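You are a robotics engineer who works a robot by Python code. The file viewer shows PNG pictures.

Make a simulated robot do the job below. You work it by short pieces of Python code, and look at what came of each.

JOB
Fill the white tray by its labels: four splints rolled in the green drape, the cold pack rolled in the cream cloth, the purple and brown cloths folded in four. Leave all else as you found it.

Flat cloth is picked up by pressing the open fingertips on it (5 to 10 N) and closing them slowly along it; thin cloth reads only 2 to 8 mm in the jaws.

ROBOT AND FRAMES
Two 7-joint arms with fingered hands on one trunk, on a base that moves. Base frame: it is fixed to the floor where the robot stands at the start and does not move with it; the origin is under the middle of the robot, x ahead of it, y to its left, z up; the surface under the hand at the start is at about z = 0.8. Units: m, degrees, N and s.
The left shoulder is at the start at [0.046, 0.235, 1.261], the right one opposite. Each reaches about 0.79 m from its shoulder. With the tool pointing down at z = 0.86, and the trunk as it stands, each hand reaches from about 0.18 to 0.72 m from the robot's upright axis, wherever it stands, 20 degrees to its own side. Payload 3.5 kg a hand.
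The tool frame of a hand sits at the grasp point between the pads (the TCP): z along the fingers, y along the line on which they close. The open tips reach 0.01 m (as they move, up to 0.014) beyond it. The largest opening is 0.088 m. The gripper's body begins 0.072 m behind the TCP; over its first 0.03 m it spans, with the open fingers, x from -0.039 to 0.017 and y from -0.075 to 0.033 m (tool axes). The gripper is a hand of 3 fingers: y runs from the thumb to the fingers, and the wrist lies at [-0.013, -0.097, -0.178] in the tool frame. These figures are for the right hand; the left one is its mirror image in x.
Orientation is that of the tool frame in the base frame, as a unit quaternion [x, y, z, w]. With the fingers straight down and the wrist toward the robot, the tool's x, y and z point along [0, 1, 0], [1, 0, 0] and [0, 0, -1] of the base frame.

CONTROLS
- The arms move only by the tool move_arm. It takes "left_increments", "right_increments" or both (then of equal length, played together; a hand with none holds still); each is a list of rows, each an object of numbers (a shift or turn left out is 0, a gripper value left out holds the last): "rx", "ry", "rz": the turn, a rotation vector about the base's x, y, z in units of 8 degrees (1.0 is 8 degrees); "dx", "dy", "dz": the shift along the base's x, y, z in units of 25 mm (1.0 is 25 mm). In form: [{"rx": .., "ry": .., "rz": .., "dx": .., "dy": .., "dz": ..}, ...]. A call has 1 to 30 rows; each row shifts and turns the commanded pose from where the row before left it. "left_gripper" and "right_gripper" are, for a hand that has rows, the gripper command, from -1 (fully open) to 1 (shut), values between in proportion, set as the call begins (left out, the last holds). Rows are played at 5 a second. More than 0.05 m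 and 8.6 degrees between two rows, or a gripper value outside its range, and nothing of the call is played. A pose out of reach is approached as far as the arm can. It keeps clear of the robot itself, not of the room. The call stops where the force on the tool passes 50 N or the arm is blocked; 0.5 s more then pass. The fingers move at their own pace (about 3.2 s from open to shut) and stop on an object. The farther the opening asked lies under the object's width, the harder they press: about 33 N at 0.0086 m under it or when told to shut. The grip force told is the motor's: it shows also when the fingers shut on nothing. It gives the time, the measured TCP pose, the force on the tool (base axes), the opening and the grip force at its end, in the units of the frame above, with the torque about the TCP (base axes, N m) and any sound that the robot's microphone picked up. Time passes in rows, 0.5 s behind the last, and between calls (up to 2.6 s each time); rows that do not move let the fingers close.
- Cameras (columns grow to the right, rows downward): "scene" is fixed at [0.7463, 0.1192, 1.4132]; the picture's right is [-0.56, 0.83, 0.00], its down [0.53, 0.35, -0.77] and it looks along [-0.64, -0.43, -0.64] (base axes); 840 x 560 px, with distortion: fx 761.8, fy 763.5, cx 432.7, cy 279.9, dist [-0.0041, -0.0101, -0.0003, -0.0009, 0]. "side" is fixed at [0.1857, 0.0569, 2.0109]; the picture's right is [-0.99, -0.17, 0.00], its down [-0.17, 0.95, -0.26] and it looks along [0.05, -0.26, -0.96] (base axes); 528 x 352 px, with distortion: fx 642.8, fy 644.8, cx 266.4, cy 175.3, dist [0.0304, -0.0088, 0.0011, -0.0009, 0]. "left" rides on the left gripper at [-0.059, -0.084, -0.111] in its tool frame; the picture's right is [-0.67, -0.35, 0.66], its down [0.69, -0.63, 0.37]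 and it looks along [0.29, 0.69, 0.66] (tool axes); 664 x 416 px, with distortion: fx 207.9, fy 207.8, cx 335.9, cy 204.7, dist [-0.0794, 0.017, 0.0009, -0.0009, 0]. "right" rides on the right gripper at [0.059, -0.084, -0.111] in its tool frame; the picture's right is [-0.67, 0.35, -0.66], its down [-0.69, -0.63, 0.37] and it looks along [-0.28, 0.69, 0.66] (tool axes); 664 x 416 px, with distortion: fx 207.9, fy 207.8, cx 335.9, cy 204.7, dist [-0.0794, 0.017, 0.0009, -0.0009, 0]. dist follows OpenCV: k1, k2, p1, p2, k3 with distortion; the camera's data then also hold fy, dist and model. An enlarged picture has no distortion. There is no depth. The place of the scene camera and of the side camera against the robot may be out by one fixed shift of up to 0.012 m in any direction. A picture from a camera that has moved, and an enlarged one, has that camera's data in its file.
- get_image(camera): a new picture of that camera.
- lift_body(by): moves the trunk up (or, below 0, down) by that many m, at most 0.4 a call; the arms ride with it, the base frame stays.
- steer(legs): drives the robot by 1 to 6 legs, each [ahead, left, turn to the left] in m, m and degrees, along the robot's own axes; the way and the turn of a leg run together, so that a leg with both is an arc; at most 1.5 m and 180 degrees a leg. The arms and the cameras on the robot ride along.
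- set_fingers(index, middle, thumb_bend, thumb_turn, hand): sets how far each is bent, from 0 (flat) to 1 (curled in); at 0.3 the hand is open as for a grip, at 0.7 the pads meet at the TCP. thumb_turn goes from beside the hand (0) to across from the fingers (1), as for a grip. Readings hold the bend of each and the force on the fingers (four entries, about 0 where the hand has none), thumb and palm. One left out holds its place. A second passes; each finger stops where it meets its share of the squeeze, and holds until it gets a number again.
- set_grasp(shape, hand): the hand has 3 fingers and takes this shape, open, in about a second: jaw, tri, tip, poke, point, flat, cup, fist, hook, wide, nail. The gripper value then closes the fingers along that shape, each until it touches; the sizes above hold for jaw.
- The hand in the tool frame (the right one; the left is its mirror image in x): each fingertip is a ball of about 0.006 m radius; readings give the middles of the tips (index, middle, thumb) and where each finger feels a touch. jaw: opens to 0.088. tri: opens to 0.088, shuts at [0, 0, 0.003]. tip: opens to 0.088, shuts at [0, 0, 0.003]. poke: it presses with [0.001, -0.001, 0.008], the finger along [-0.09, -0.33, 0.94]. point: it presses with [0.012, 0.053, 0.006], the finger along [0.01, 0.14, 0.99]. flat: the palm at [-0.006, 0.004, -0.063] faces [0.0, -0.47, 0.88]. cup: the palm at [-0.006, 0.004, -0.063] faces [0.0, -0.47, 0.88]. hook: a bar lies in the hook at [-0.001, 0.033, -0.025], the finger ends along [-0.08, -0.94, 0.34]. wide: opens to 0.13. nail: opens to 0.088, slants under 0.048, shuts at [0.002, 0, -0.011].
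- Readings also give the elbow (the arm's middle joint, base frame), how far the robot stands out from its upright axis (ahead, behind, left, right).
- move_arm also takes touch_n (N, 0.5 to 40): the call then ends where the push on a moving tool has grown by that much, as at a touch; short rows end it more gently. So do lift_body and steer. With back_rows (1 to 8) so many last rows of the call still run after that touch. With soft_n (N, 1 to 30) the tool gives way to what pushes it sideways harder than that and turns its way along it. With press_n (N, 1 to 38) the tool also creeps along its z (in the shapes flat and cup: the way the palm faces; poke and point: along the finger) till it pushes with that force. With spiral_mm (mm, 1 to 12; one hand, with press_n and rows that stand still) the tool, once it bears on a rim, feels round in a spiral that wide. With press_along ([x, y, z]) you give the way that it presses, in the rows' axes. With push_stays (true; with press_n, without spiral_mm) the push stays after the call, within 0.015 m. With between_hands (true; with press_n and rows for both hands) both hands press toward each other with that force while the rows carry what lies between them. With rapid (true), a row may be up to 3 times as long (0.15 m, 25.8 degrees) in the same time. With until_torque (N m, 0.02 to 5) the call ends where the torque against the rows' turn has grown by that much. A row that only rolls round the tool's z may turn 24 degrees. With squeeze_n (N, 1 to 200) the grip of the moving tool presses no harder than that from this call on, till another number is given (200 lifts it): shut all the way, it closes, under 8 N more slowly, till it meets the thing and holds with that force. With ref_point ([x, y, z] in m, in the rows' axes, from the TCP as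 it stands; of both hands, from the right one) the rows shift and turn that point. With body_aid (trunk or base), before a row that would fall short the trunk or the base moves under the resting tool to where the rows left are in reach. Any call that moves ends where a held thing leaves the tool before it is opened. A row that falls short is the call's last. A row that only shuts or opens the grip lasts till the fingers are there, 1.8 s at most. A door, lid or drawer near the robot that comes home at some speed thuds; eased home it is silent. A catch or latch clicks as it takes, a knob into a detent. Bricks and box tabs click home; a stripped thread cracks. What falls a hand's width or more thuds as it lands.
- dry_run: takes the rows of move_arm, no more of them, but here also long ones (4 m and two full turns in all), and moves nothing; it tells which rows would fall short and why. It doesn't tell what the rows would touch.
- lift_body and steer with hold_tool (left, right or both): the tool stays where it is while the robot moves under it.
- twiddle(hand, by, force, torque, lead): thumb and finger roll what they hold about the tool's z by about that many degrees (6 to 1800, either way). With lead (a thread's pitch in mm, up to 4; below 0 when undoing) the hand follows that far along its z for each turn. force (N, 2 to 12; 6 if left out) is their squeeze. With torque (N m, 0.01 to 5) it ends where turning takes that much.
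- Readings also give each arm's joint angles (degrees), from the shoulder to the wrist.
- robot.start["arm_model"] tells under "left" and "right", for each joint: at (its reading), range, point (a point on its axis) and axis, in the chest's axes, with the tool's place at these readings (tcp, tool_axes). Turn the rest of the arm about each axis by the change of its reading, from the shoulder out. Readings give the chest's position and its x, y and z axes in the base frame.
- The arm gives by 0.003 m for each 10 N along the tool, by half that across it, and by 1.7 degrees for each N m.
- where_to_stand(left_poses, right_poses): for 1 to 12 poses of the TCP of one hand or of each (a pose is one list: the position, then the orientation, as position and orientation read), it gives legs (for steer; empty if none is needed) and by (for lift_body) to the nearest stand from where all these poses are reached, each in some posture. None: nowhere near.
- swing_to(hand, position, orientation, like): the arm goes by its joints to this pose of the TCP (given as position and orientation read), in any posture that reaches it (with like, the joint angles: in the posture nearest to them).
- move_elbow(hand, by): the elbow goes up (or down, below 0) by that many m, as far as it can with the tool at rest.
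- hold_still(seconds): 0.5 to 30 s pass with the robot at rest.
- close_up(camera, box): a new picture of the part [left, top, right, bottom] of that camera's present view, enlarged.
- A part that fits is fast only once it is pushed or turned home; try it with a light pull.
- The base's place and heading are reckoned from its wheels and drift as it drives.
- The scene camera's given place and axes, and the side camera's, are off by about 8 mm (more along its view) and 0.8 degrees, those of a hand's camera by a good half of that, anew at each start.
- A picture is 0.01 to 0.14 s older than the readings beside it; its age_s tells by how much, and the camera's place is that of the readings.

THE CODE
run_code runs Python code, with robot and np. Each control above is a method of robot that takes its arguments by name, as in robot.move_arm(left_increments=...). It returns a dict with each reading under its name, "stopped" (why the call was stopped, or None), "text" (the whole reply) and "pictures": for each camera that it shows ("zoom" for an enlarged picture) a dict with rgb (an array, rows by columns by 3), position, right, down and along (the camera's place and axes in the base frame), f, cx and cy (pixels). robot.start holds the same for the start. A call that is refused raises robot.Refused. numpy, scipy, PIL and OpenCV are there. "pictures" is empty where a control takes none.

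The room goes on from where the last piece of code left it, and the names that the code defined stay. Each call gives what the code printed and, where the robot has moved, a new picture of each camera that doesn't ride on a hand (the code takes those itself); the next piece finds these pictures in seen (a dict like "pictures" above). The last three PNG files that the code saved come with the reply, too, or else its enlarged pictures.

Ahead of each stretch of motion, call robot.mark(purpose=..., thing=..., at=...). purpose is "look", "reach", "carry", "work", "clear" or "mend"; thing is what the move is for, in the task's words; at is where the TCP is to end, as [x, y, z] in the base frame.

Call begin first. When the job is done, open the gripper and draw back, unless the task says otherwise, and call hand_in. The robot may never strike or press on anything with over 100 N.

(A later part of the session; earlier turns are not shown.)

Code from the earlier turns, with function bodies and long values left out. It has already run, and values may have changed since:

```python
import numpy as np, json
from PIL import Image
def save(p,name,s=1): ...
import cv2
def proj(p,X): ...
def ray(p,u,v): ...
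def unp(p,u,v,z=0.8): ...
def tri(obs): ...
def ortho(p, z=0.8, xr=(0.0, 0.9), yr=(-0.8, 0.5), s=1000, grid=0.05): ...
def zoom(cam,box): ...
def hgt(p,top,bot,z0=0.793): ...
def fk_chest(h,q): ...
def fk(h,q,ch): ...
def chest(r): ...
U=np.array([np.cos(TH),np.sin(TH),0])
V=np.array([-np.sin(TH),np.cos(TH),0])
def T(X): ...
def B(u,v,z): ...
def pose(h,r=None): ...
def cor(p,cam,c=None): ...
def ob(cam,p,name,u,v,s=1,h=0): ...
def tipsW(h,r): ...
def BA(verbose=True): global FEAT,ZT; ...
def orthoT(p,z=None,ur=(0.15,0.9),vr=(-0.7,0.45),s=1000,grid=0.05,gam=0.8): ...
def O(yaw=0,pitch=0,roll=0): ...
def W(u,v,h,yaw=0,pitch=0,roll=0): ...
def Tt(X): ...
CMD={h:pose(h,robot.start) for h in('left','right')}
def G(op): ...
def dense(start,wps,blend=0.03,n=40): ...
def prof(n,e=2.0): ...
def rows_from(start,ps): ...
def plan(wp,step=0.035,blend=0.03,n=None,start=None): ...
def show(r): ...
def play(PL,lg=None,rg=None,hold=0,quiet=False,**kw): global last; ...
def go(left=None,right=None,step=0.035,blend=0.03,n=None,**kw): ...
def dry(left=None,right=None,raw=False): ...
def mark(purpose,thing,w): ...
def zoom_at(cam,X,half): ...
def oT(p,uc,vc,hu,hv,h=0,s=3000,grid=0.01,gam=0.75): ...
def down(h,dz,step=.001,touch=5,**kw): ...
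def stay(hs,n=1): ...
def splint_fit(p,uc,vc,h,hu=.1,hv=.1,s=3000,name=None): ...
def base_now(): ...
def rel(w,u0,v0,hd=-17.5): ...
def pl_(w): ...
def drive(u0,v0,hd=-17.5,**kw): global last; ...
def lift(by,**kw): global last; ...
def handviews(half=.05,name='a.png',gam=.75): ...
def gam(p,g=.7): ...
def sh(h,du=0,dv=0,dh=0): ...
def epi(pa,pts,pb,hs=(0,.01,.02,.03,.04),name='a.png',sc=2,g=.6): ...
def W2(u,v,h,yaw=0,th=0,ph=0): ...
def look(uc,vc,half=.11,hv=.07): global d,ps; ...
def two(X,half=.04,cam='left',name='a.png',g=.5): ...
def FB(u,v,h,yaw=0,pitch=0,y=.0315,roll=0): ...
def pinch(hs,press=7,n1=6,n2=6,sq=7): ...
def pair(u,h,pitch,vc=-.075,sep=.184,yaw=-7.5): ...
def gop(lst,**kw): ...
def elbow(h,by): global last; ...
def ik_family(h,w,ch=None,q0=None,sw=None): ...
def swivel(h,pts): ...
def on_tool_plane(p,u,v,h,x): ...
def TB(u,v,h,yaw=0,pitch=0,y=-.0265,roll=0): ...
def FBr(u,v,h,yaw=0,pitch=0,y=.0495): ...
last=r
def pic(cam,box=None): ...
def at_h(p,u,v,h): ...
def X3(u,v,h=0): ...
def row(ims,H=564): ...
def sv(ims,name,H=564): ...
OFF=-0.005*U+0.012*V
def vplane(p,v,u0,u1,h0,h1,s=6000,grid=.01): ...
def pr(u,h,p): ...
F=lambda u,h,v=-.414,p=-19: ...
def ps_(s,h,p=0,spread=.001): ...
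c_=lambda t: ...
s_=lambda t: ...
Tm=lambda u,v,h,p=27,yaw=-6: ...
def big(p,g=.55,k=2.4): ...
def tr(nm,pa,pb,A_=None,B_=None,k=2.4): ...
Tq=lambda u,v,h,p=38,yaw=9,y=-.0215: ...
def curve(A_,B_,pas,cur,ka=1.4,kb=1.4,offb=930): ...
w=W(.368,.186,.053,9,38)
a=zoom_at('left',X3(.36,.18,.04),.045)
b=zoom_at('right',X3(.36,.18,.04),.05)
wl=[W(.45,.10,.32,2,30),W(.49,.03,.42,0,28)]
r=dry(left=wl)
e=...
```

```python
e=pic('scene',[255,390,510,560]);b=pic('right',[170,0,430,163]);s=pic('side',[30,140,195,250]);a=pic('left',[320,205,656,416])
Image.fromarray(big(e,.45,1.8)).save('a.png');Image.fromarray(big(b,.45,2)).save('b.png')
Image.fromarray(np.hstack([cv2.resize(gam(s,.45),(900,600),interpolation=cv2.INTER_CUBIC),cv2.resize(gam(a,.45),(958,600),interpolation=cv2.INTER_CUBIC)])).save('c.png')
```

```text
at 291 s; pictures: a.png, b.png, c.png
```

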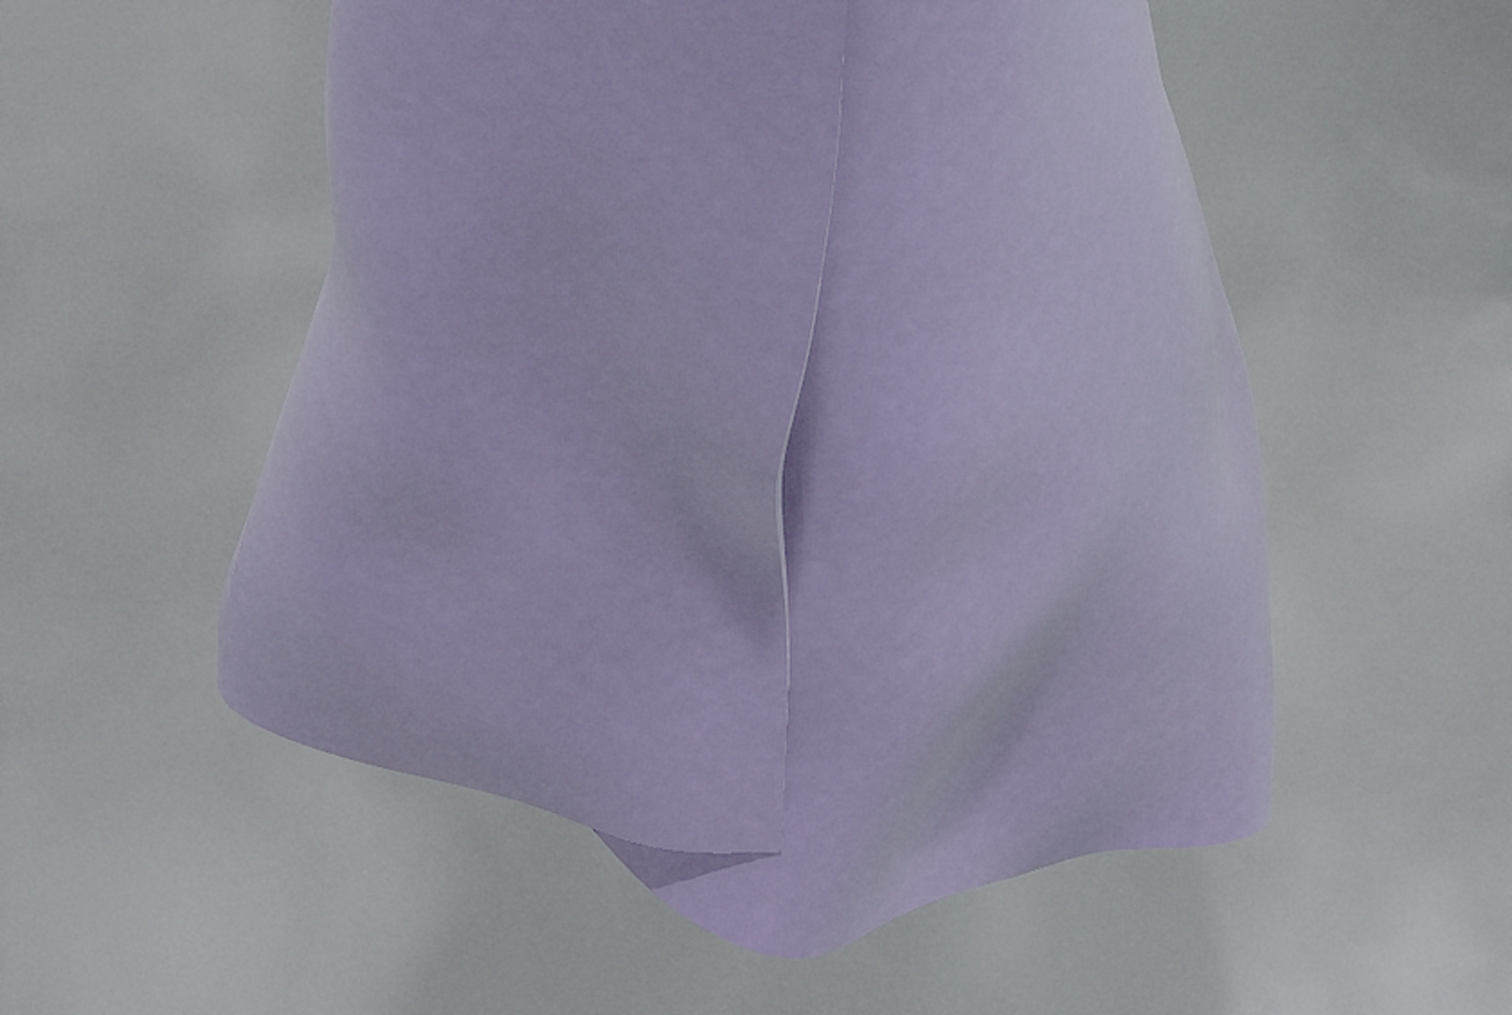

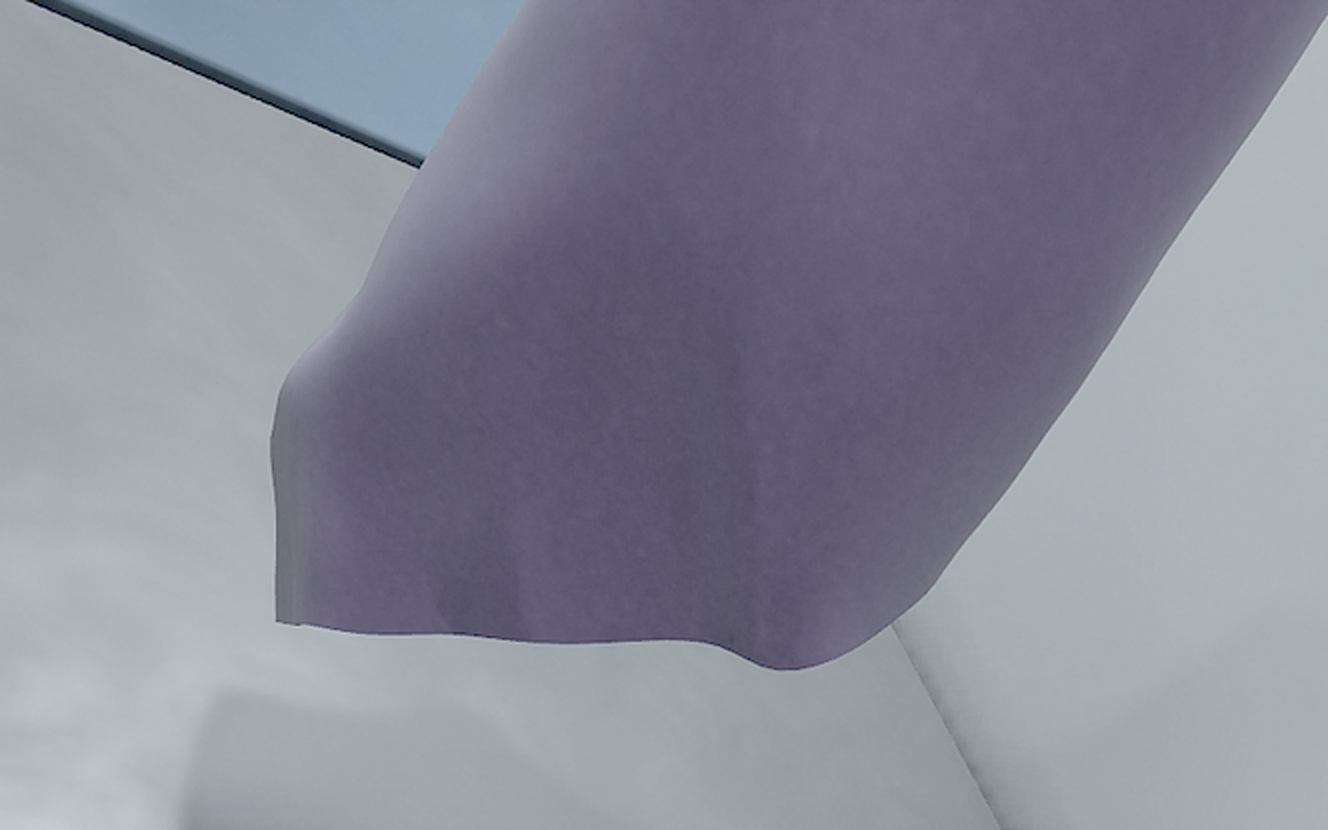

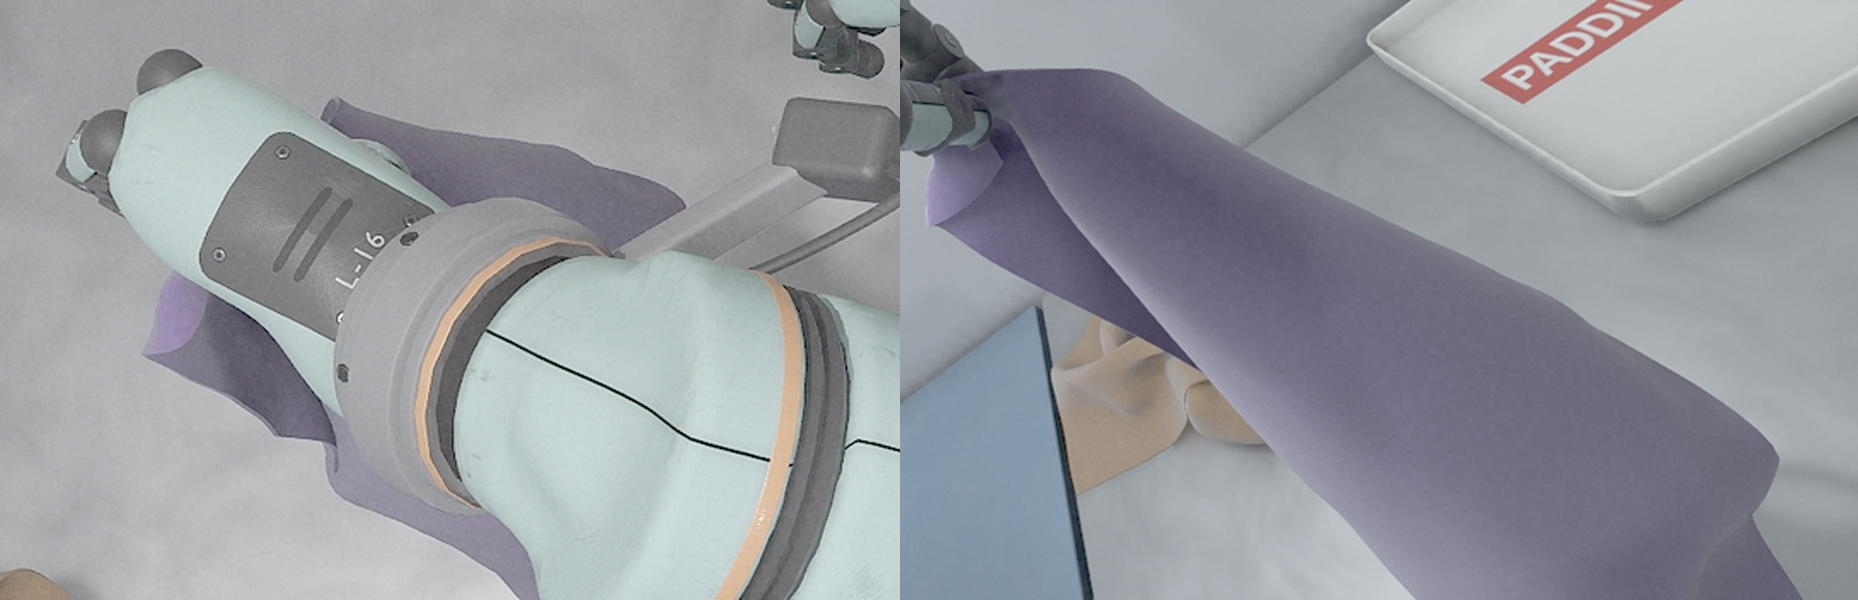

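```python
OFF=OFF+0.002*U-0.011*V
print(T(OFF))
def over(p,pts,k=1.5,g=.5):
    im=big(p,g,k)
    for X in pts:
        c=proj(p,X)*k;r=.006*p['f']*k/((X-p['position'])@p['along']);cv2.circle(im,(int(c[0]),int(c[1])),int(r),(255,0,0),1)
    return im
Xr=tipsW('right',last);Xl=tipsW('left',last)
e=zoom_at('scene',CMD['right'][0],.04);s=zoom_at('side',CMD['right'][0],.04)
Image.fromarray(np.hstack([cv2.resize(over(e,Xr),(840,564)),cv2.resize(over(s,Xr,2),(840,564))])).save('a.png')
e=zoom_at('scene',CMD['left'][0],.04);s=zoom_at('side',CMD['left'][0],.04)
Image.fromarray(np.hstack([cv2.resize(over(e,Xl),(840,564)),cv2.resize(over(s,Xl,2),(840,564))])).save('b.png')
e=pic('scene',[255,390,510,560]);s=pic('side',[50,185,140,245]);Image.fromarray(big(s,.4,2.5)).save('c.png')
```

```text
[-0.003  0.001  0.   ]
at 292 s; pictures: a.png, b.png, c.png
```

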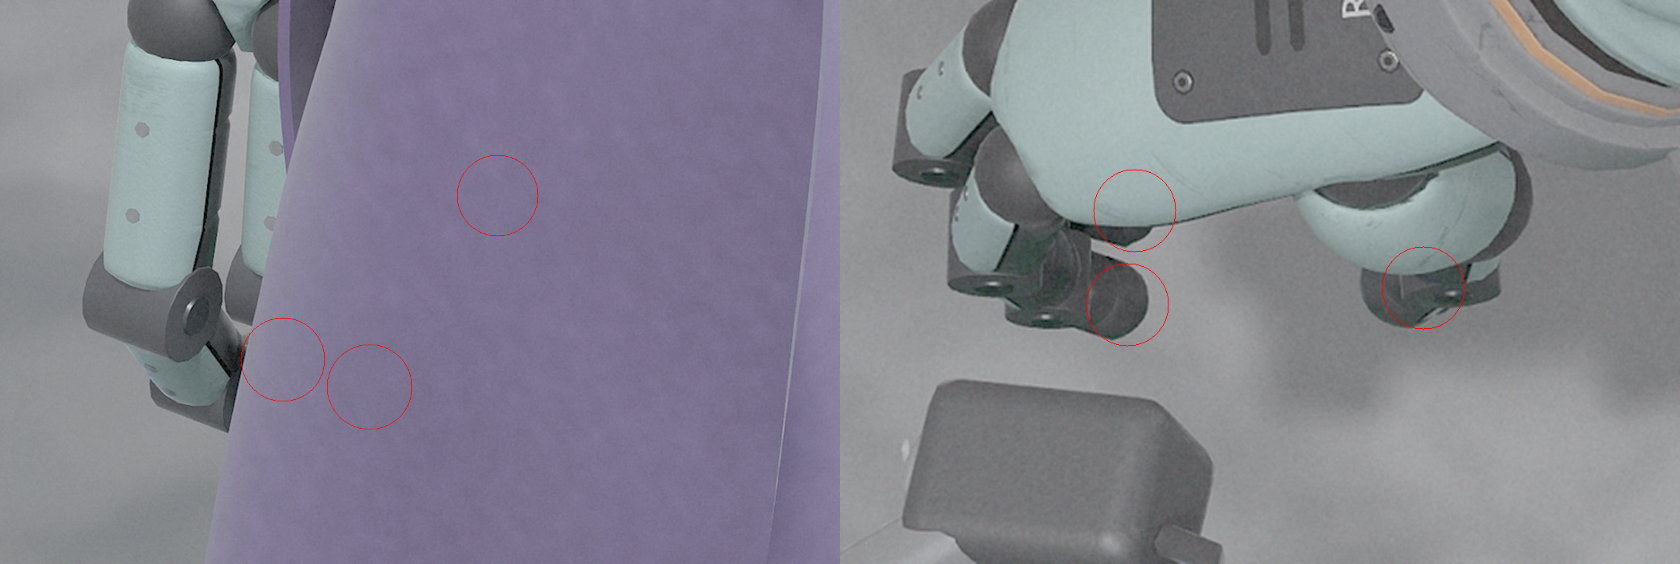

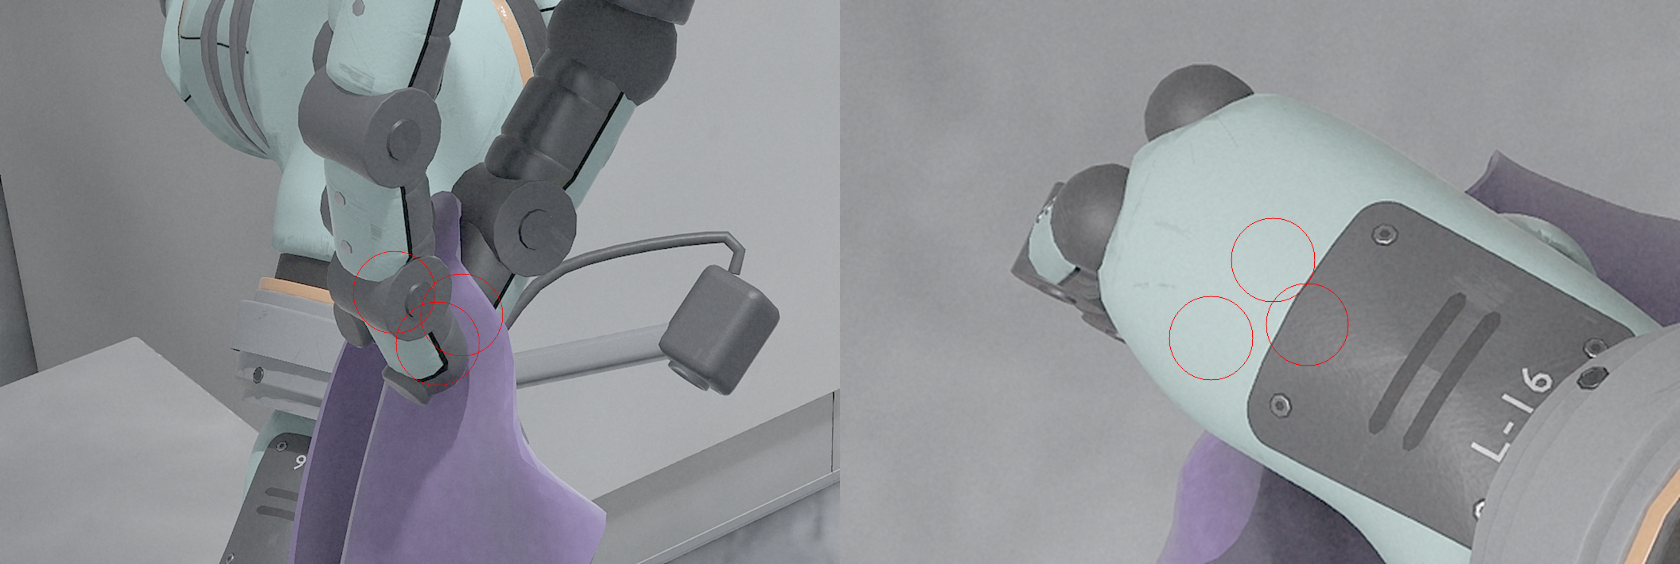

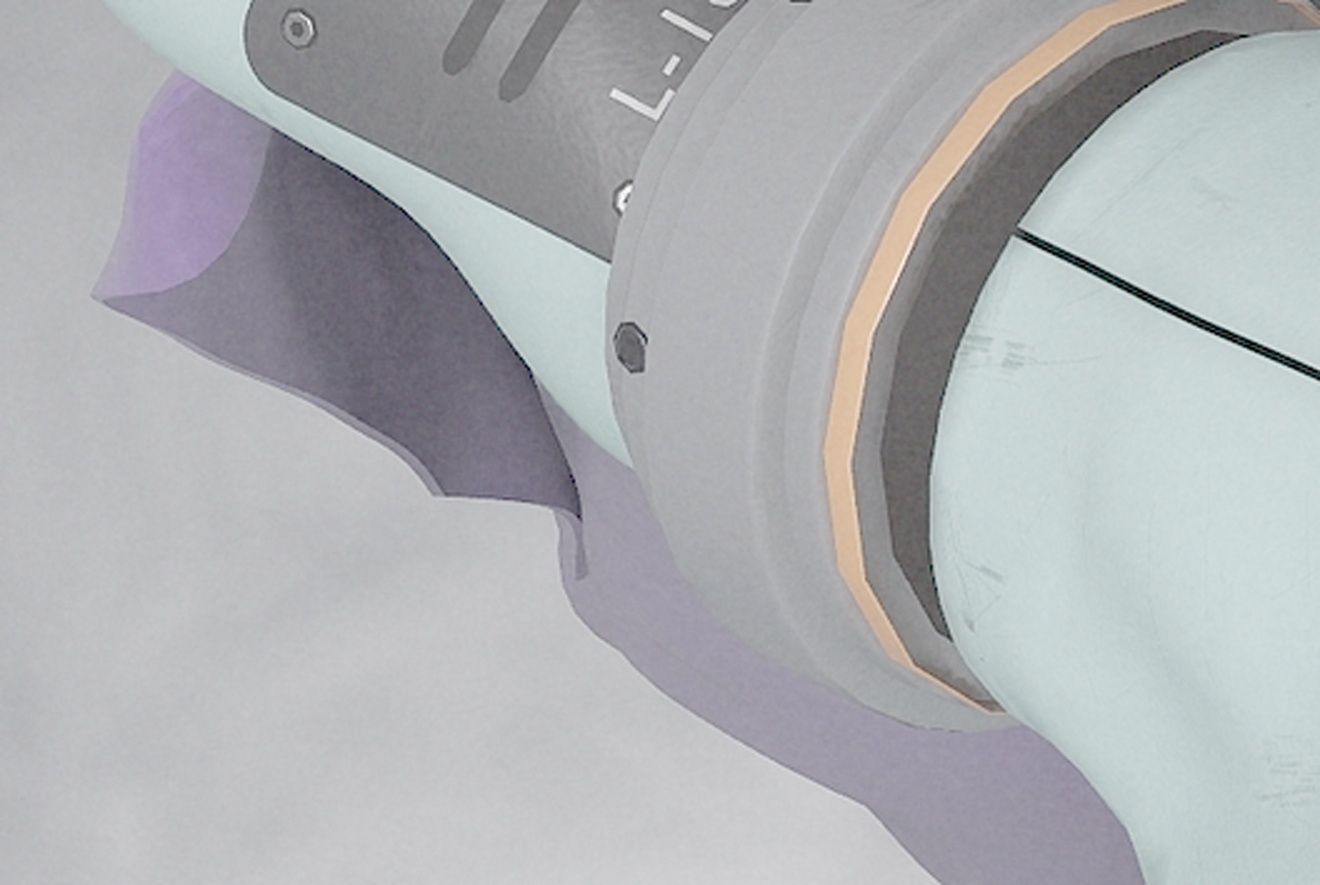

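```python
X,res=tri([(e,781/1.8,853/1.8),(s,583/2.5,578/2.5)]);print('D',Tt(X).round(4),res)
curve(s,e,[(435,493),(500,498),(555,508),(572,525),(578,550)],[(845,0),(840,130),(822,280),(800,390),(778,470),(783,560),(789,680),(785,780),(781,853)],2.5,1.8,0)
e0=pic('scene');X,res=tri([(e0,414,213),(s,95/2.5,296/2.5)]);print('A',Tt(X).round(4),res)
b=pic('right',[170,0,430,163])
for nm,pe in dict(nearfold=(1270,830),mid=(800,957),farfold=(222,695),l=(600,832)).items():
    print(nm,[at_h(e,pe[0]/1.8,pe[1]/1.8,h).round(3) for h in (.08,.12,.16)])
for nm,pb in dict(low=(277,622),m=(785,668),far=(930,590)).items():
    print(nm,[at_h(b,pb[0]/2,pb[1]/2,h).round(3) for h in (.08,.12,.16)])
```

```text
D [0.521  0.0748 0.1445] [0.0021 0.0021]
(435, 493) [829. 225.] [0.5064 0.0765 0.2471] [0. 0.]
(500, 498) [810. 338.] [0.5075 0.073  0.2259] [0. 0.]
(555, 508) [780. 503.] [0.5115 0.07   0.1973] [0. 0.]
(572, 525) [783. 555.] [0.512  0.0703 0.1884] [0. 0.]
(578, 550) [786. 629.] [0.5135 0.072  0.1776] [0. 0.]
A [0.4881 0.081  0.4004] [0.0002 0.0002]
nearfold [array([0.446, 0.08 , 0.08 ]), array([0.463, 0.099, 0.12 ]), array([0.48 , 0.118, 0.16 ])]
mid [array([0.506, 0.055, 0.08 ]), array([0.518, 0.076, 0.12 ]), array([0.531, 0.097, 0.16 ])]
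farfold [array([ 0.544, -0.027,  0.08 ]), array([ 0.554, -0.   ,  0.12 ]), array([0.564, 0.027, 0.16 ])]
l [array([0.516, 0.024, 0.08 ]), array([0.528, 0.047, 0.12 ]), array([0.539, 0.07 , 0.16 ])]
low [array([0.422, 0.03 , 0.08 ]), array([ 0.399, -0.   ,  0.12 ]), array([ 0.376, -0.031,  0.16 ])]
m [array([0.587, 0.018, 0.08 ]), array([ 0.528, -0.01 ,  0.12 ]), array([ 0.47 , -0.038,  0.16 ])]
far [array([0.719, 0.058, 0.08 ]), array([0.632, 0.021, 0.12 ]), array([ 0.545, -0.015,  0.16 ])]
at 292 s; pictures: 889_zoom.png
```

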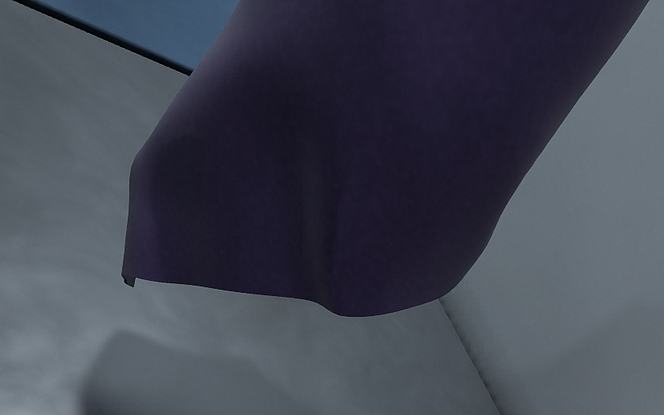

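```python
wl=[W(.485,.01,.42,-40,26),W(.47,.0,.42,-80,24)]
wr=[W2(.43,-.17,.19,12,0,28),W2(.45,-.17,.24,0,0,55)]
r=dry(left=wl,right=wr)
if 'every row' in r['text']:
    mark('reach','purple cloth',wr[-1])
    go(left=wl,right=wr,n=16,blend=.02,hold=3)
    b=pic('right');e=zoom_at('scene',X3(.47,0,.24),.19)
    Image.fromarray(big(b,.5,2)).save('a.png');Image.fromarray(big(e,.5,1.5)).save('b.png')
```

```text
every row is in reach
left fingertips at the last pose, as now bent (base frame): [[0.441, -0.14, 1.219], [0.455, -0.143, 1.217], [0.447, -0.132, 1.215]]
right fingertips at the last pose, as now bent (base frame): [[0.396, -0.298, 1.044], [0.394, -0.306, 1.032], [0.354, -0.289, 1.04]]
t=296.6 stopped=None
 l uvh=[4.702e-01 2.000e-04 4.205e-01] ypr=[-79.8  24.1   0. ] F=[-0.9 -3.1 -0.1] op=0.0000 gf=6.8 ff=[0.1, 0.1, 0.1, 0.0, 0.0, 0.1] q=[  57   24    7   94  127 -126   16]
 r uvh=[ 0.4496 -0.1717  0.2403] ypr=[ 0.2 -0.  54.9] F=[-1.6 -0.6 -0.7] op=0.0308 gf=0.0 ff=[0.0, 0.1, 0.0, 0.0, 0.0, 0.0] q=[ 26  31 -22 116  66 -66  81]
at 297 s; pictures: scene, side, a.png, b.png
```

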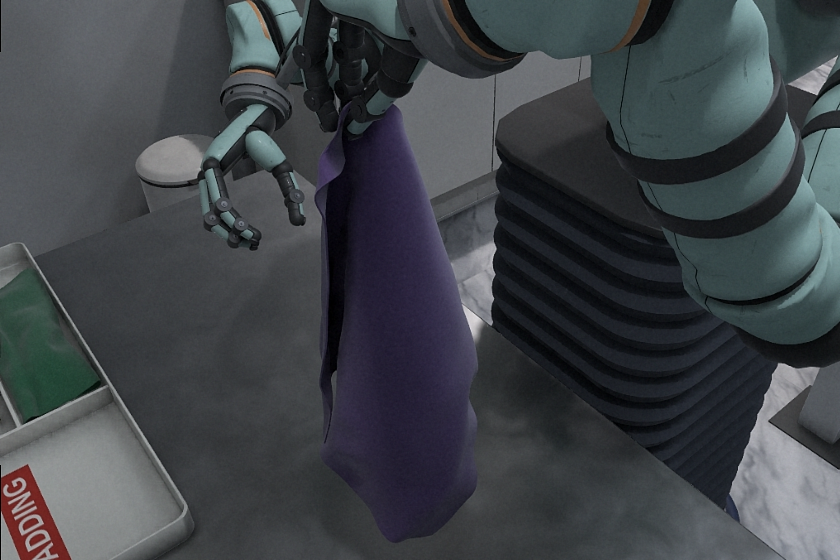

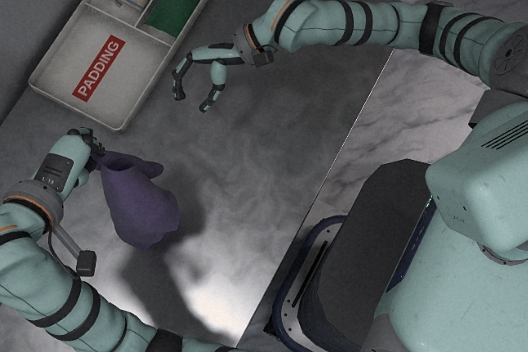

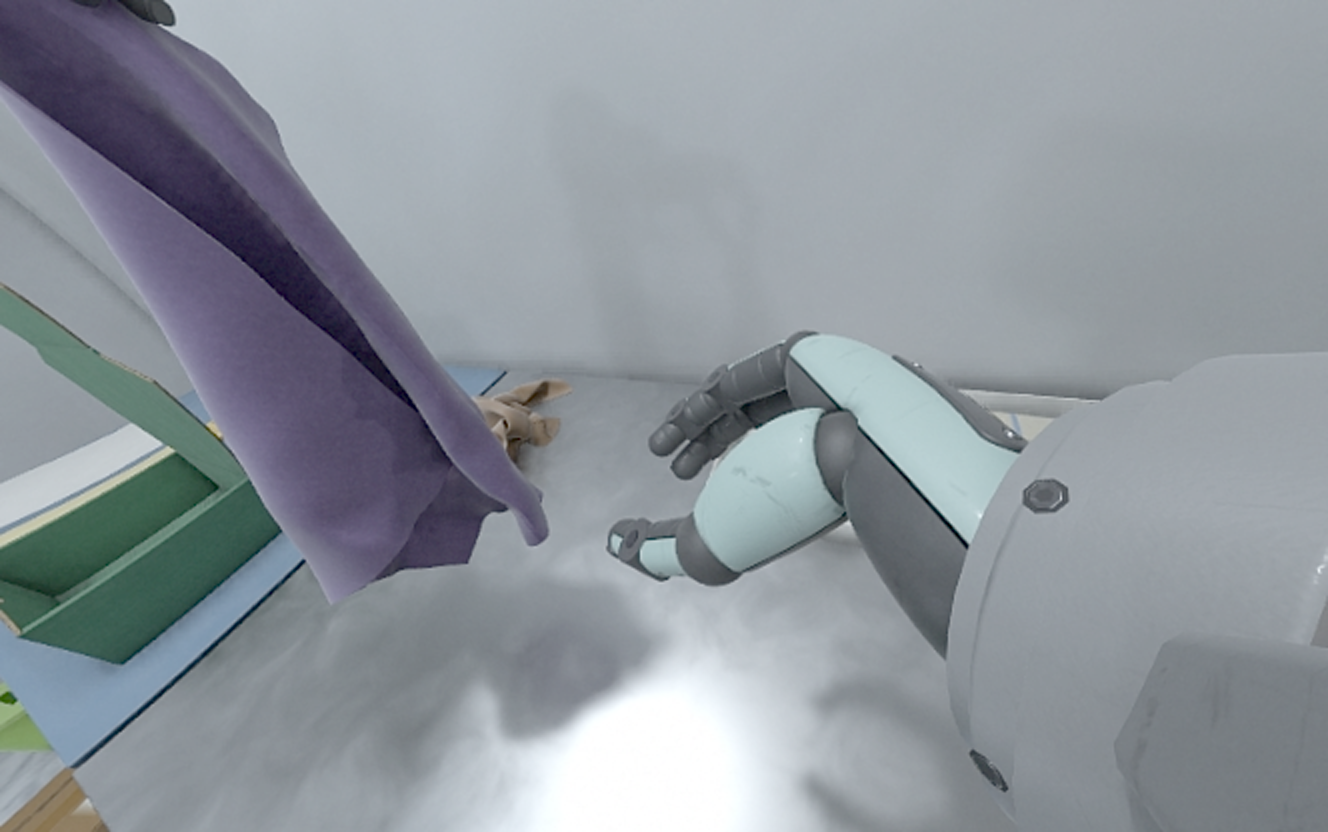

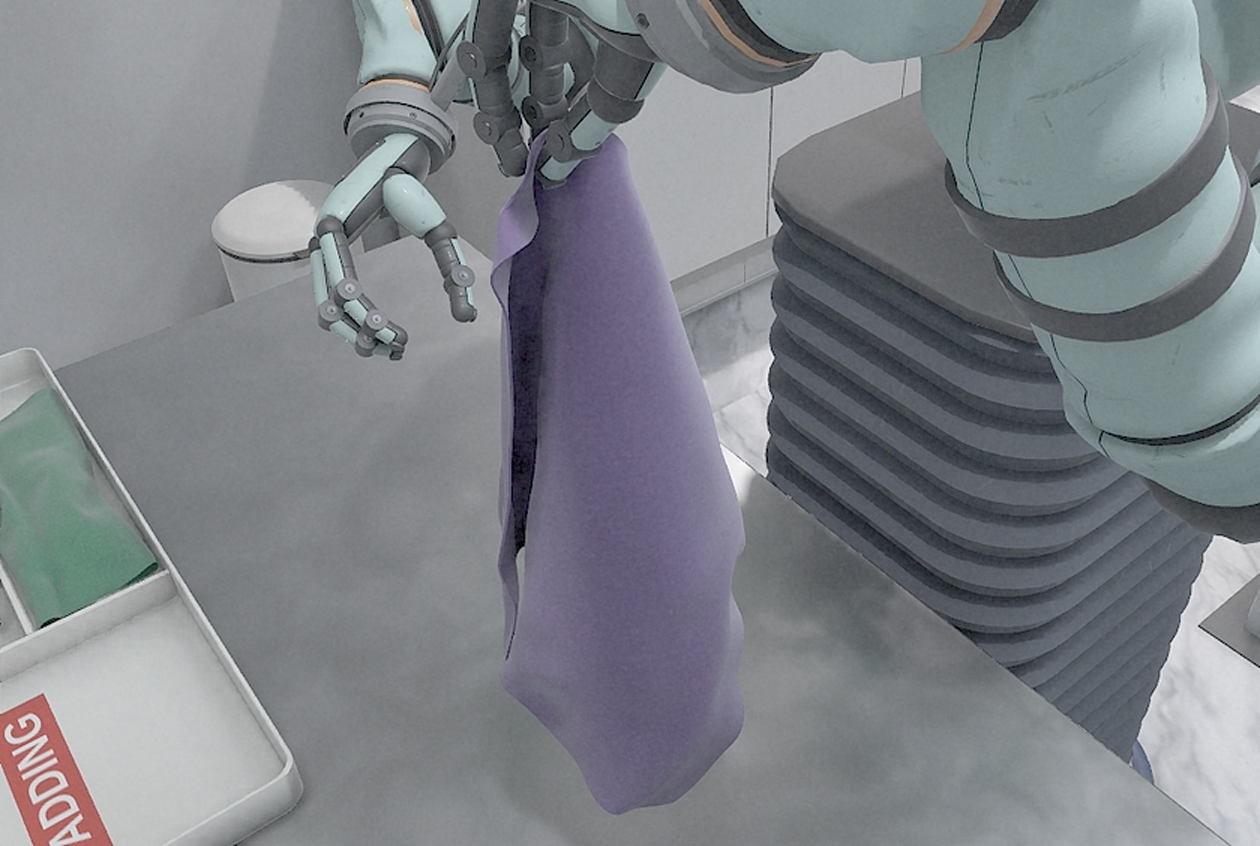

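```python
robot.hold_still(seconds=1)
b=pic('right',[120,175,330,307]);s=pic('side',[70,135,235,245]);a=pic('left')
Image.fromarray(big(b,.42,2.4)).save('a.png');Image.fromarray(big(s,.42,2.4)).save('b.png');Image.fromarray(big(a,.5,2)).save('c.png')
```

```text
at 299 s; pictures: scene, side, a.png, b.png, c.png
```

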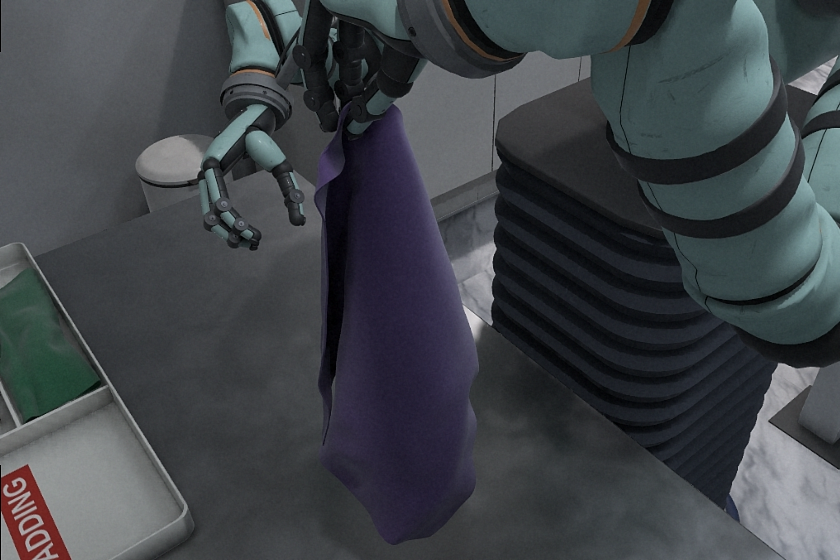

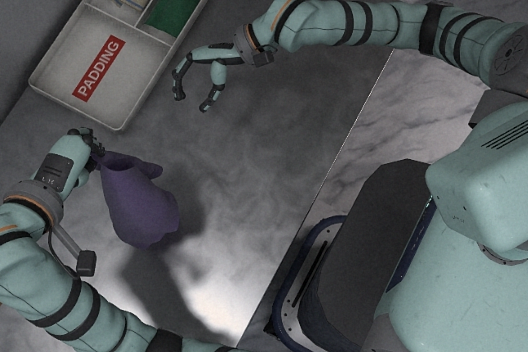

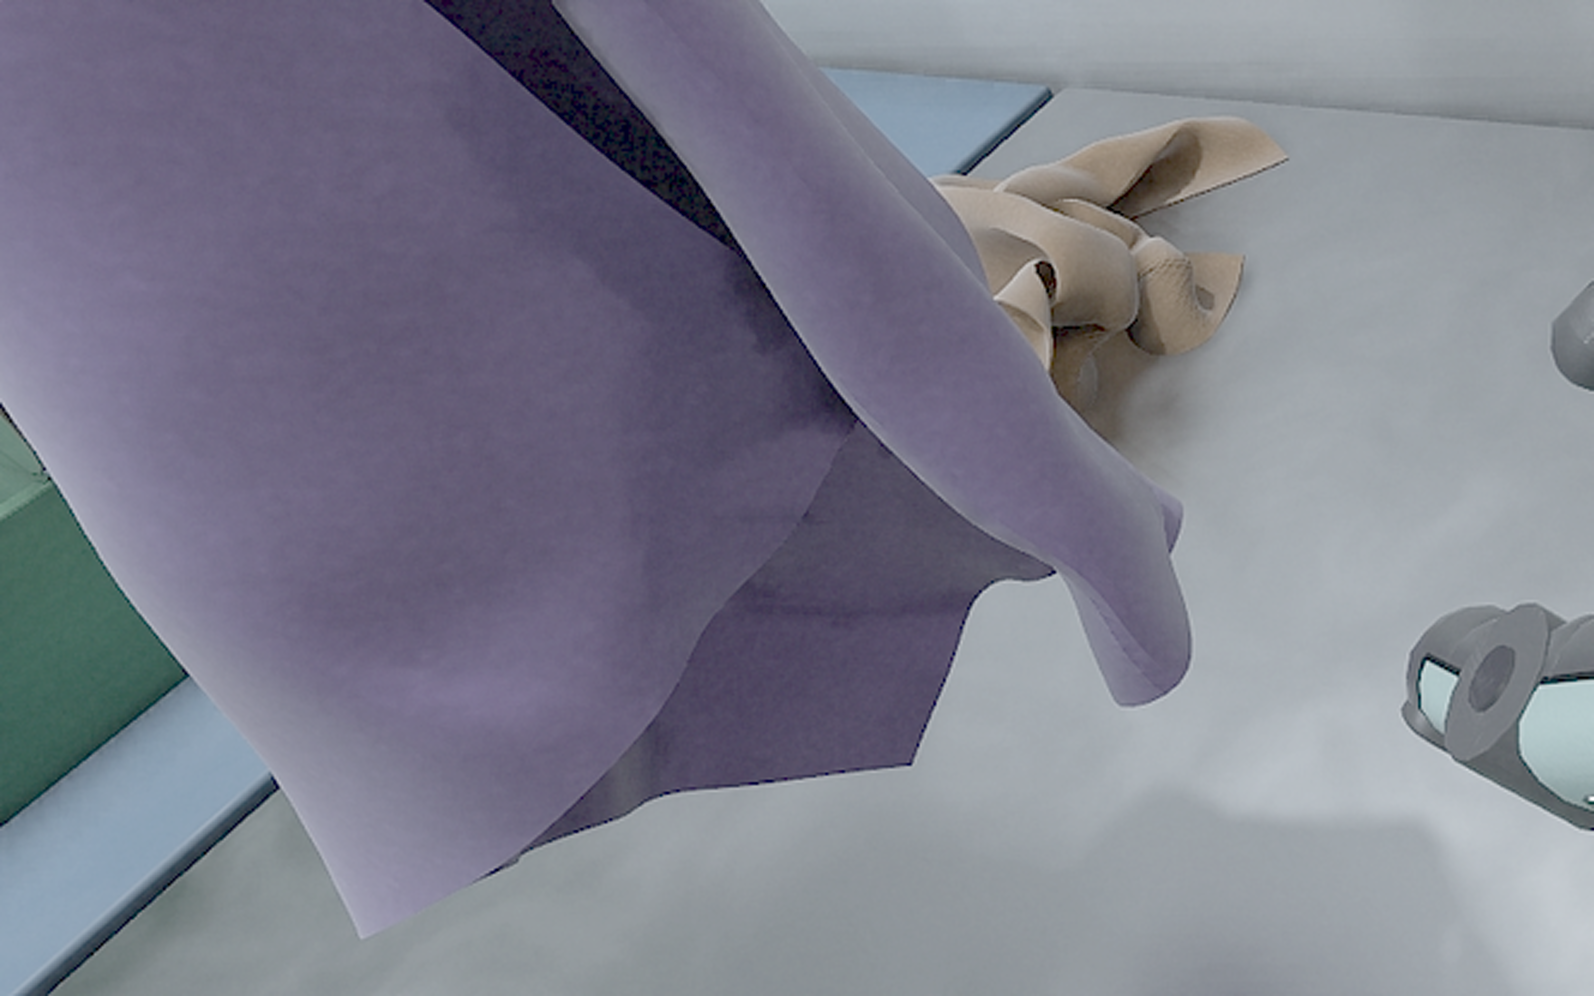

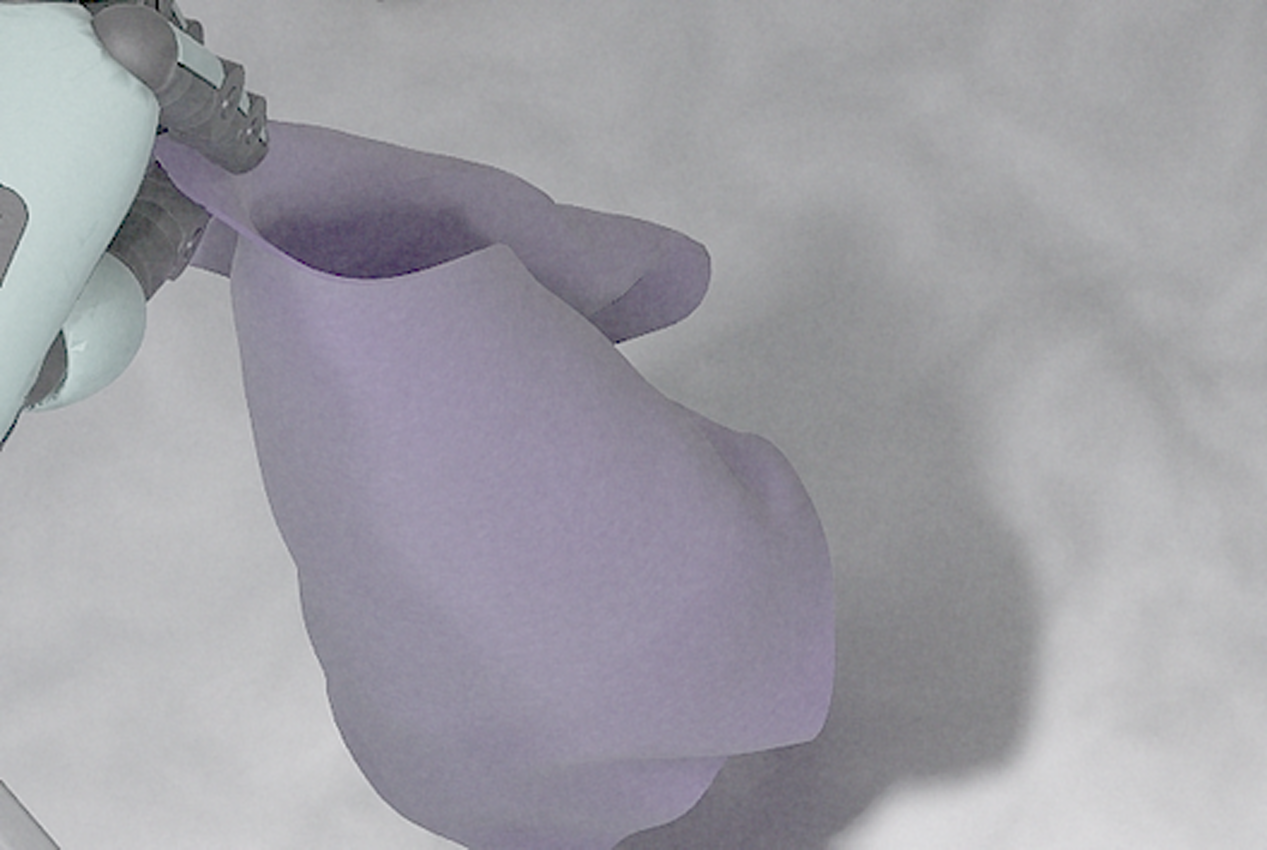

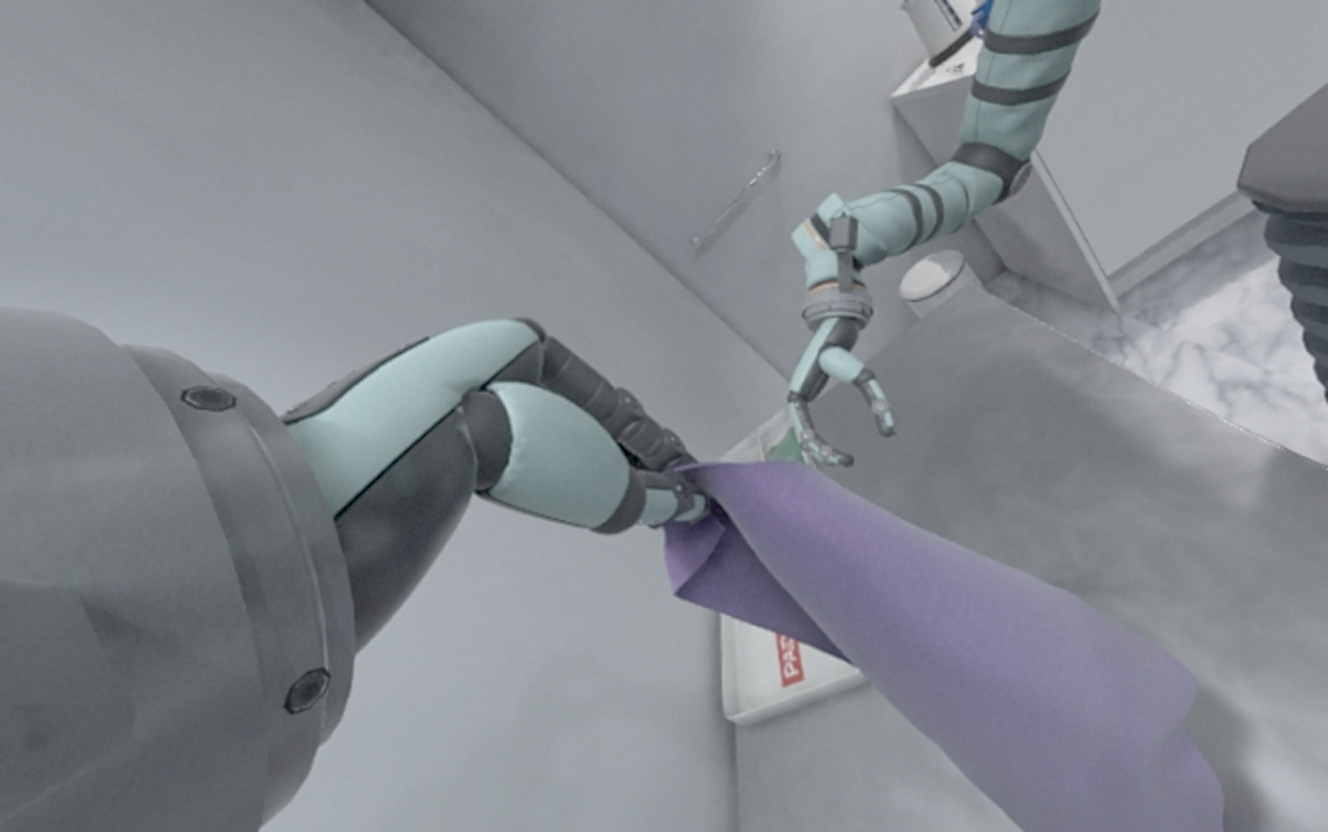

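```python
k=2.4
for nm,pb,ps in[('fold',(362,937),(815,740)),('rootfold',(1160,690),(708,275))]:
    X,res=tri([(b,pb[0]/k,pb[1]/k),(s,ps[0]/k,ps[1]/k)]);print(nm,Tt(X).round(4),res)
b0=pic('right',[0,0,330,207]);Image.fromarray(big(b0,.42,2.4)).save('a.png')
sidecur=[(350,280),(430,268),(500,245),(540,290),(620,345),(670,400),(745,433),(775,447),(810,495),(830,560),(835,650),(815,740)]
print('upper');curve(b,s,[(428,0),(560,115),(740,250),(893,368)],sidecur,k,k,0)
print('lower');curve(b,s,[(855,425),(790,535),(710,620),(650,725),(530,840)],sidecur,k,k,0)
# epipolar picture
im=big(s,.42,k)
for (x,y),col in zip([(428,0),(740,250),(893,368),(855,425),(710,620),(530,840),(1060,575),(1160,690)],[(255,0,0),(255,128,0),(255,255,0),(0,255,0),(0,255,255),(0,0,255),(255,255,255),(0,0,0)]):
    d=ray(b,x/k,y/k);P=[proj(s,b['position']+t*d)*k for t in np.linspace(.15,.45,31)]
    for i in range(30): cv2.line(im,tuple(int(v) for v in P[i]),tuple(int(v) for v in P[i+1]),col,1)
Image.fromarray(im).save('b.png')
```

```text
fold [0.3815 0.0179 0.1717] [0.0011 0.0011]
rootfold [ 0.4612 -0.0639  0.1478] [0. 0.]
upper
(428, 0) [523. 271.] [ 0.4529 -0.024   0.2927] [0.0001 0.0001]
(560, 115) [532. 281.] [ 0.4564 -0.0259  0.2732] [0. 0.]
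(740, 250) [538. 288.] [ 0.4635 -0.0295  0.2442] [0. 0.]
(893, 368) [548. 296.] [ 0.4702 -0.0335  0.2137] [0.0001 0.0001]
lower
(855, 425) [591. 325.] [ 0.4602 -0.0327  0.2105] [0.0002 0.0002]
(790, 535) [654. 383.] [ 0.4441 -0.0293  0.2022] [0.0001 0.0001]
(710, 620) [717. 421.] [ 0.4284 -0.0285  0.2012] [0.0002 0.0002]
(650, 725) [782. 457.] [ 0.4136 -0.0288  0.1962] [0.0001 0.0001]
(530, 840) [828. 553.] [ 0.3968 -0.0164  0.1879] [0.0001 0.0001]
at 299 s; pictures: a.png, b.png
```

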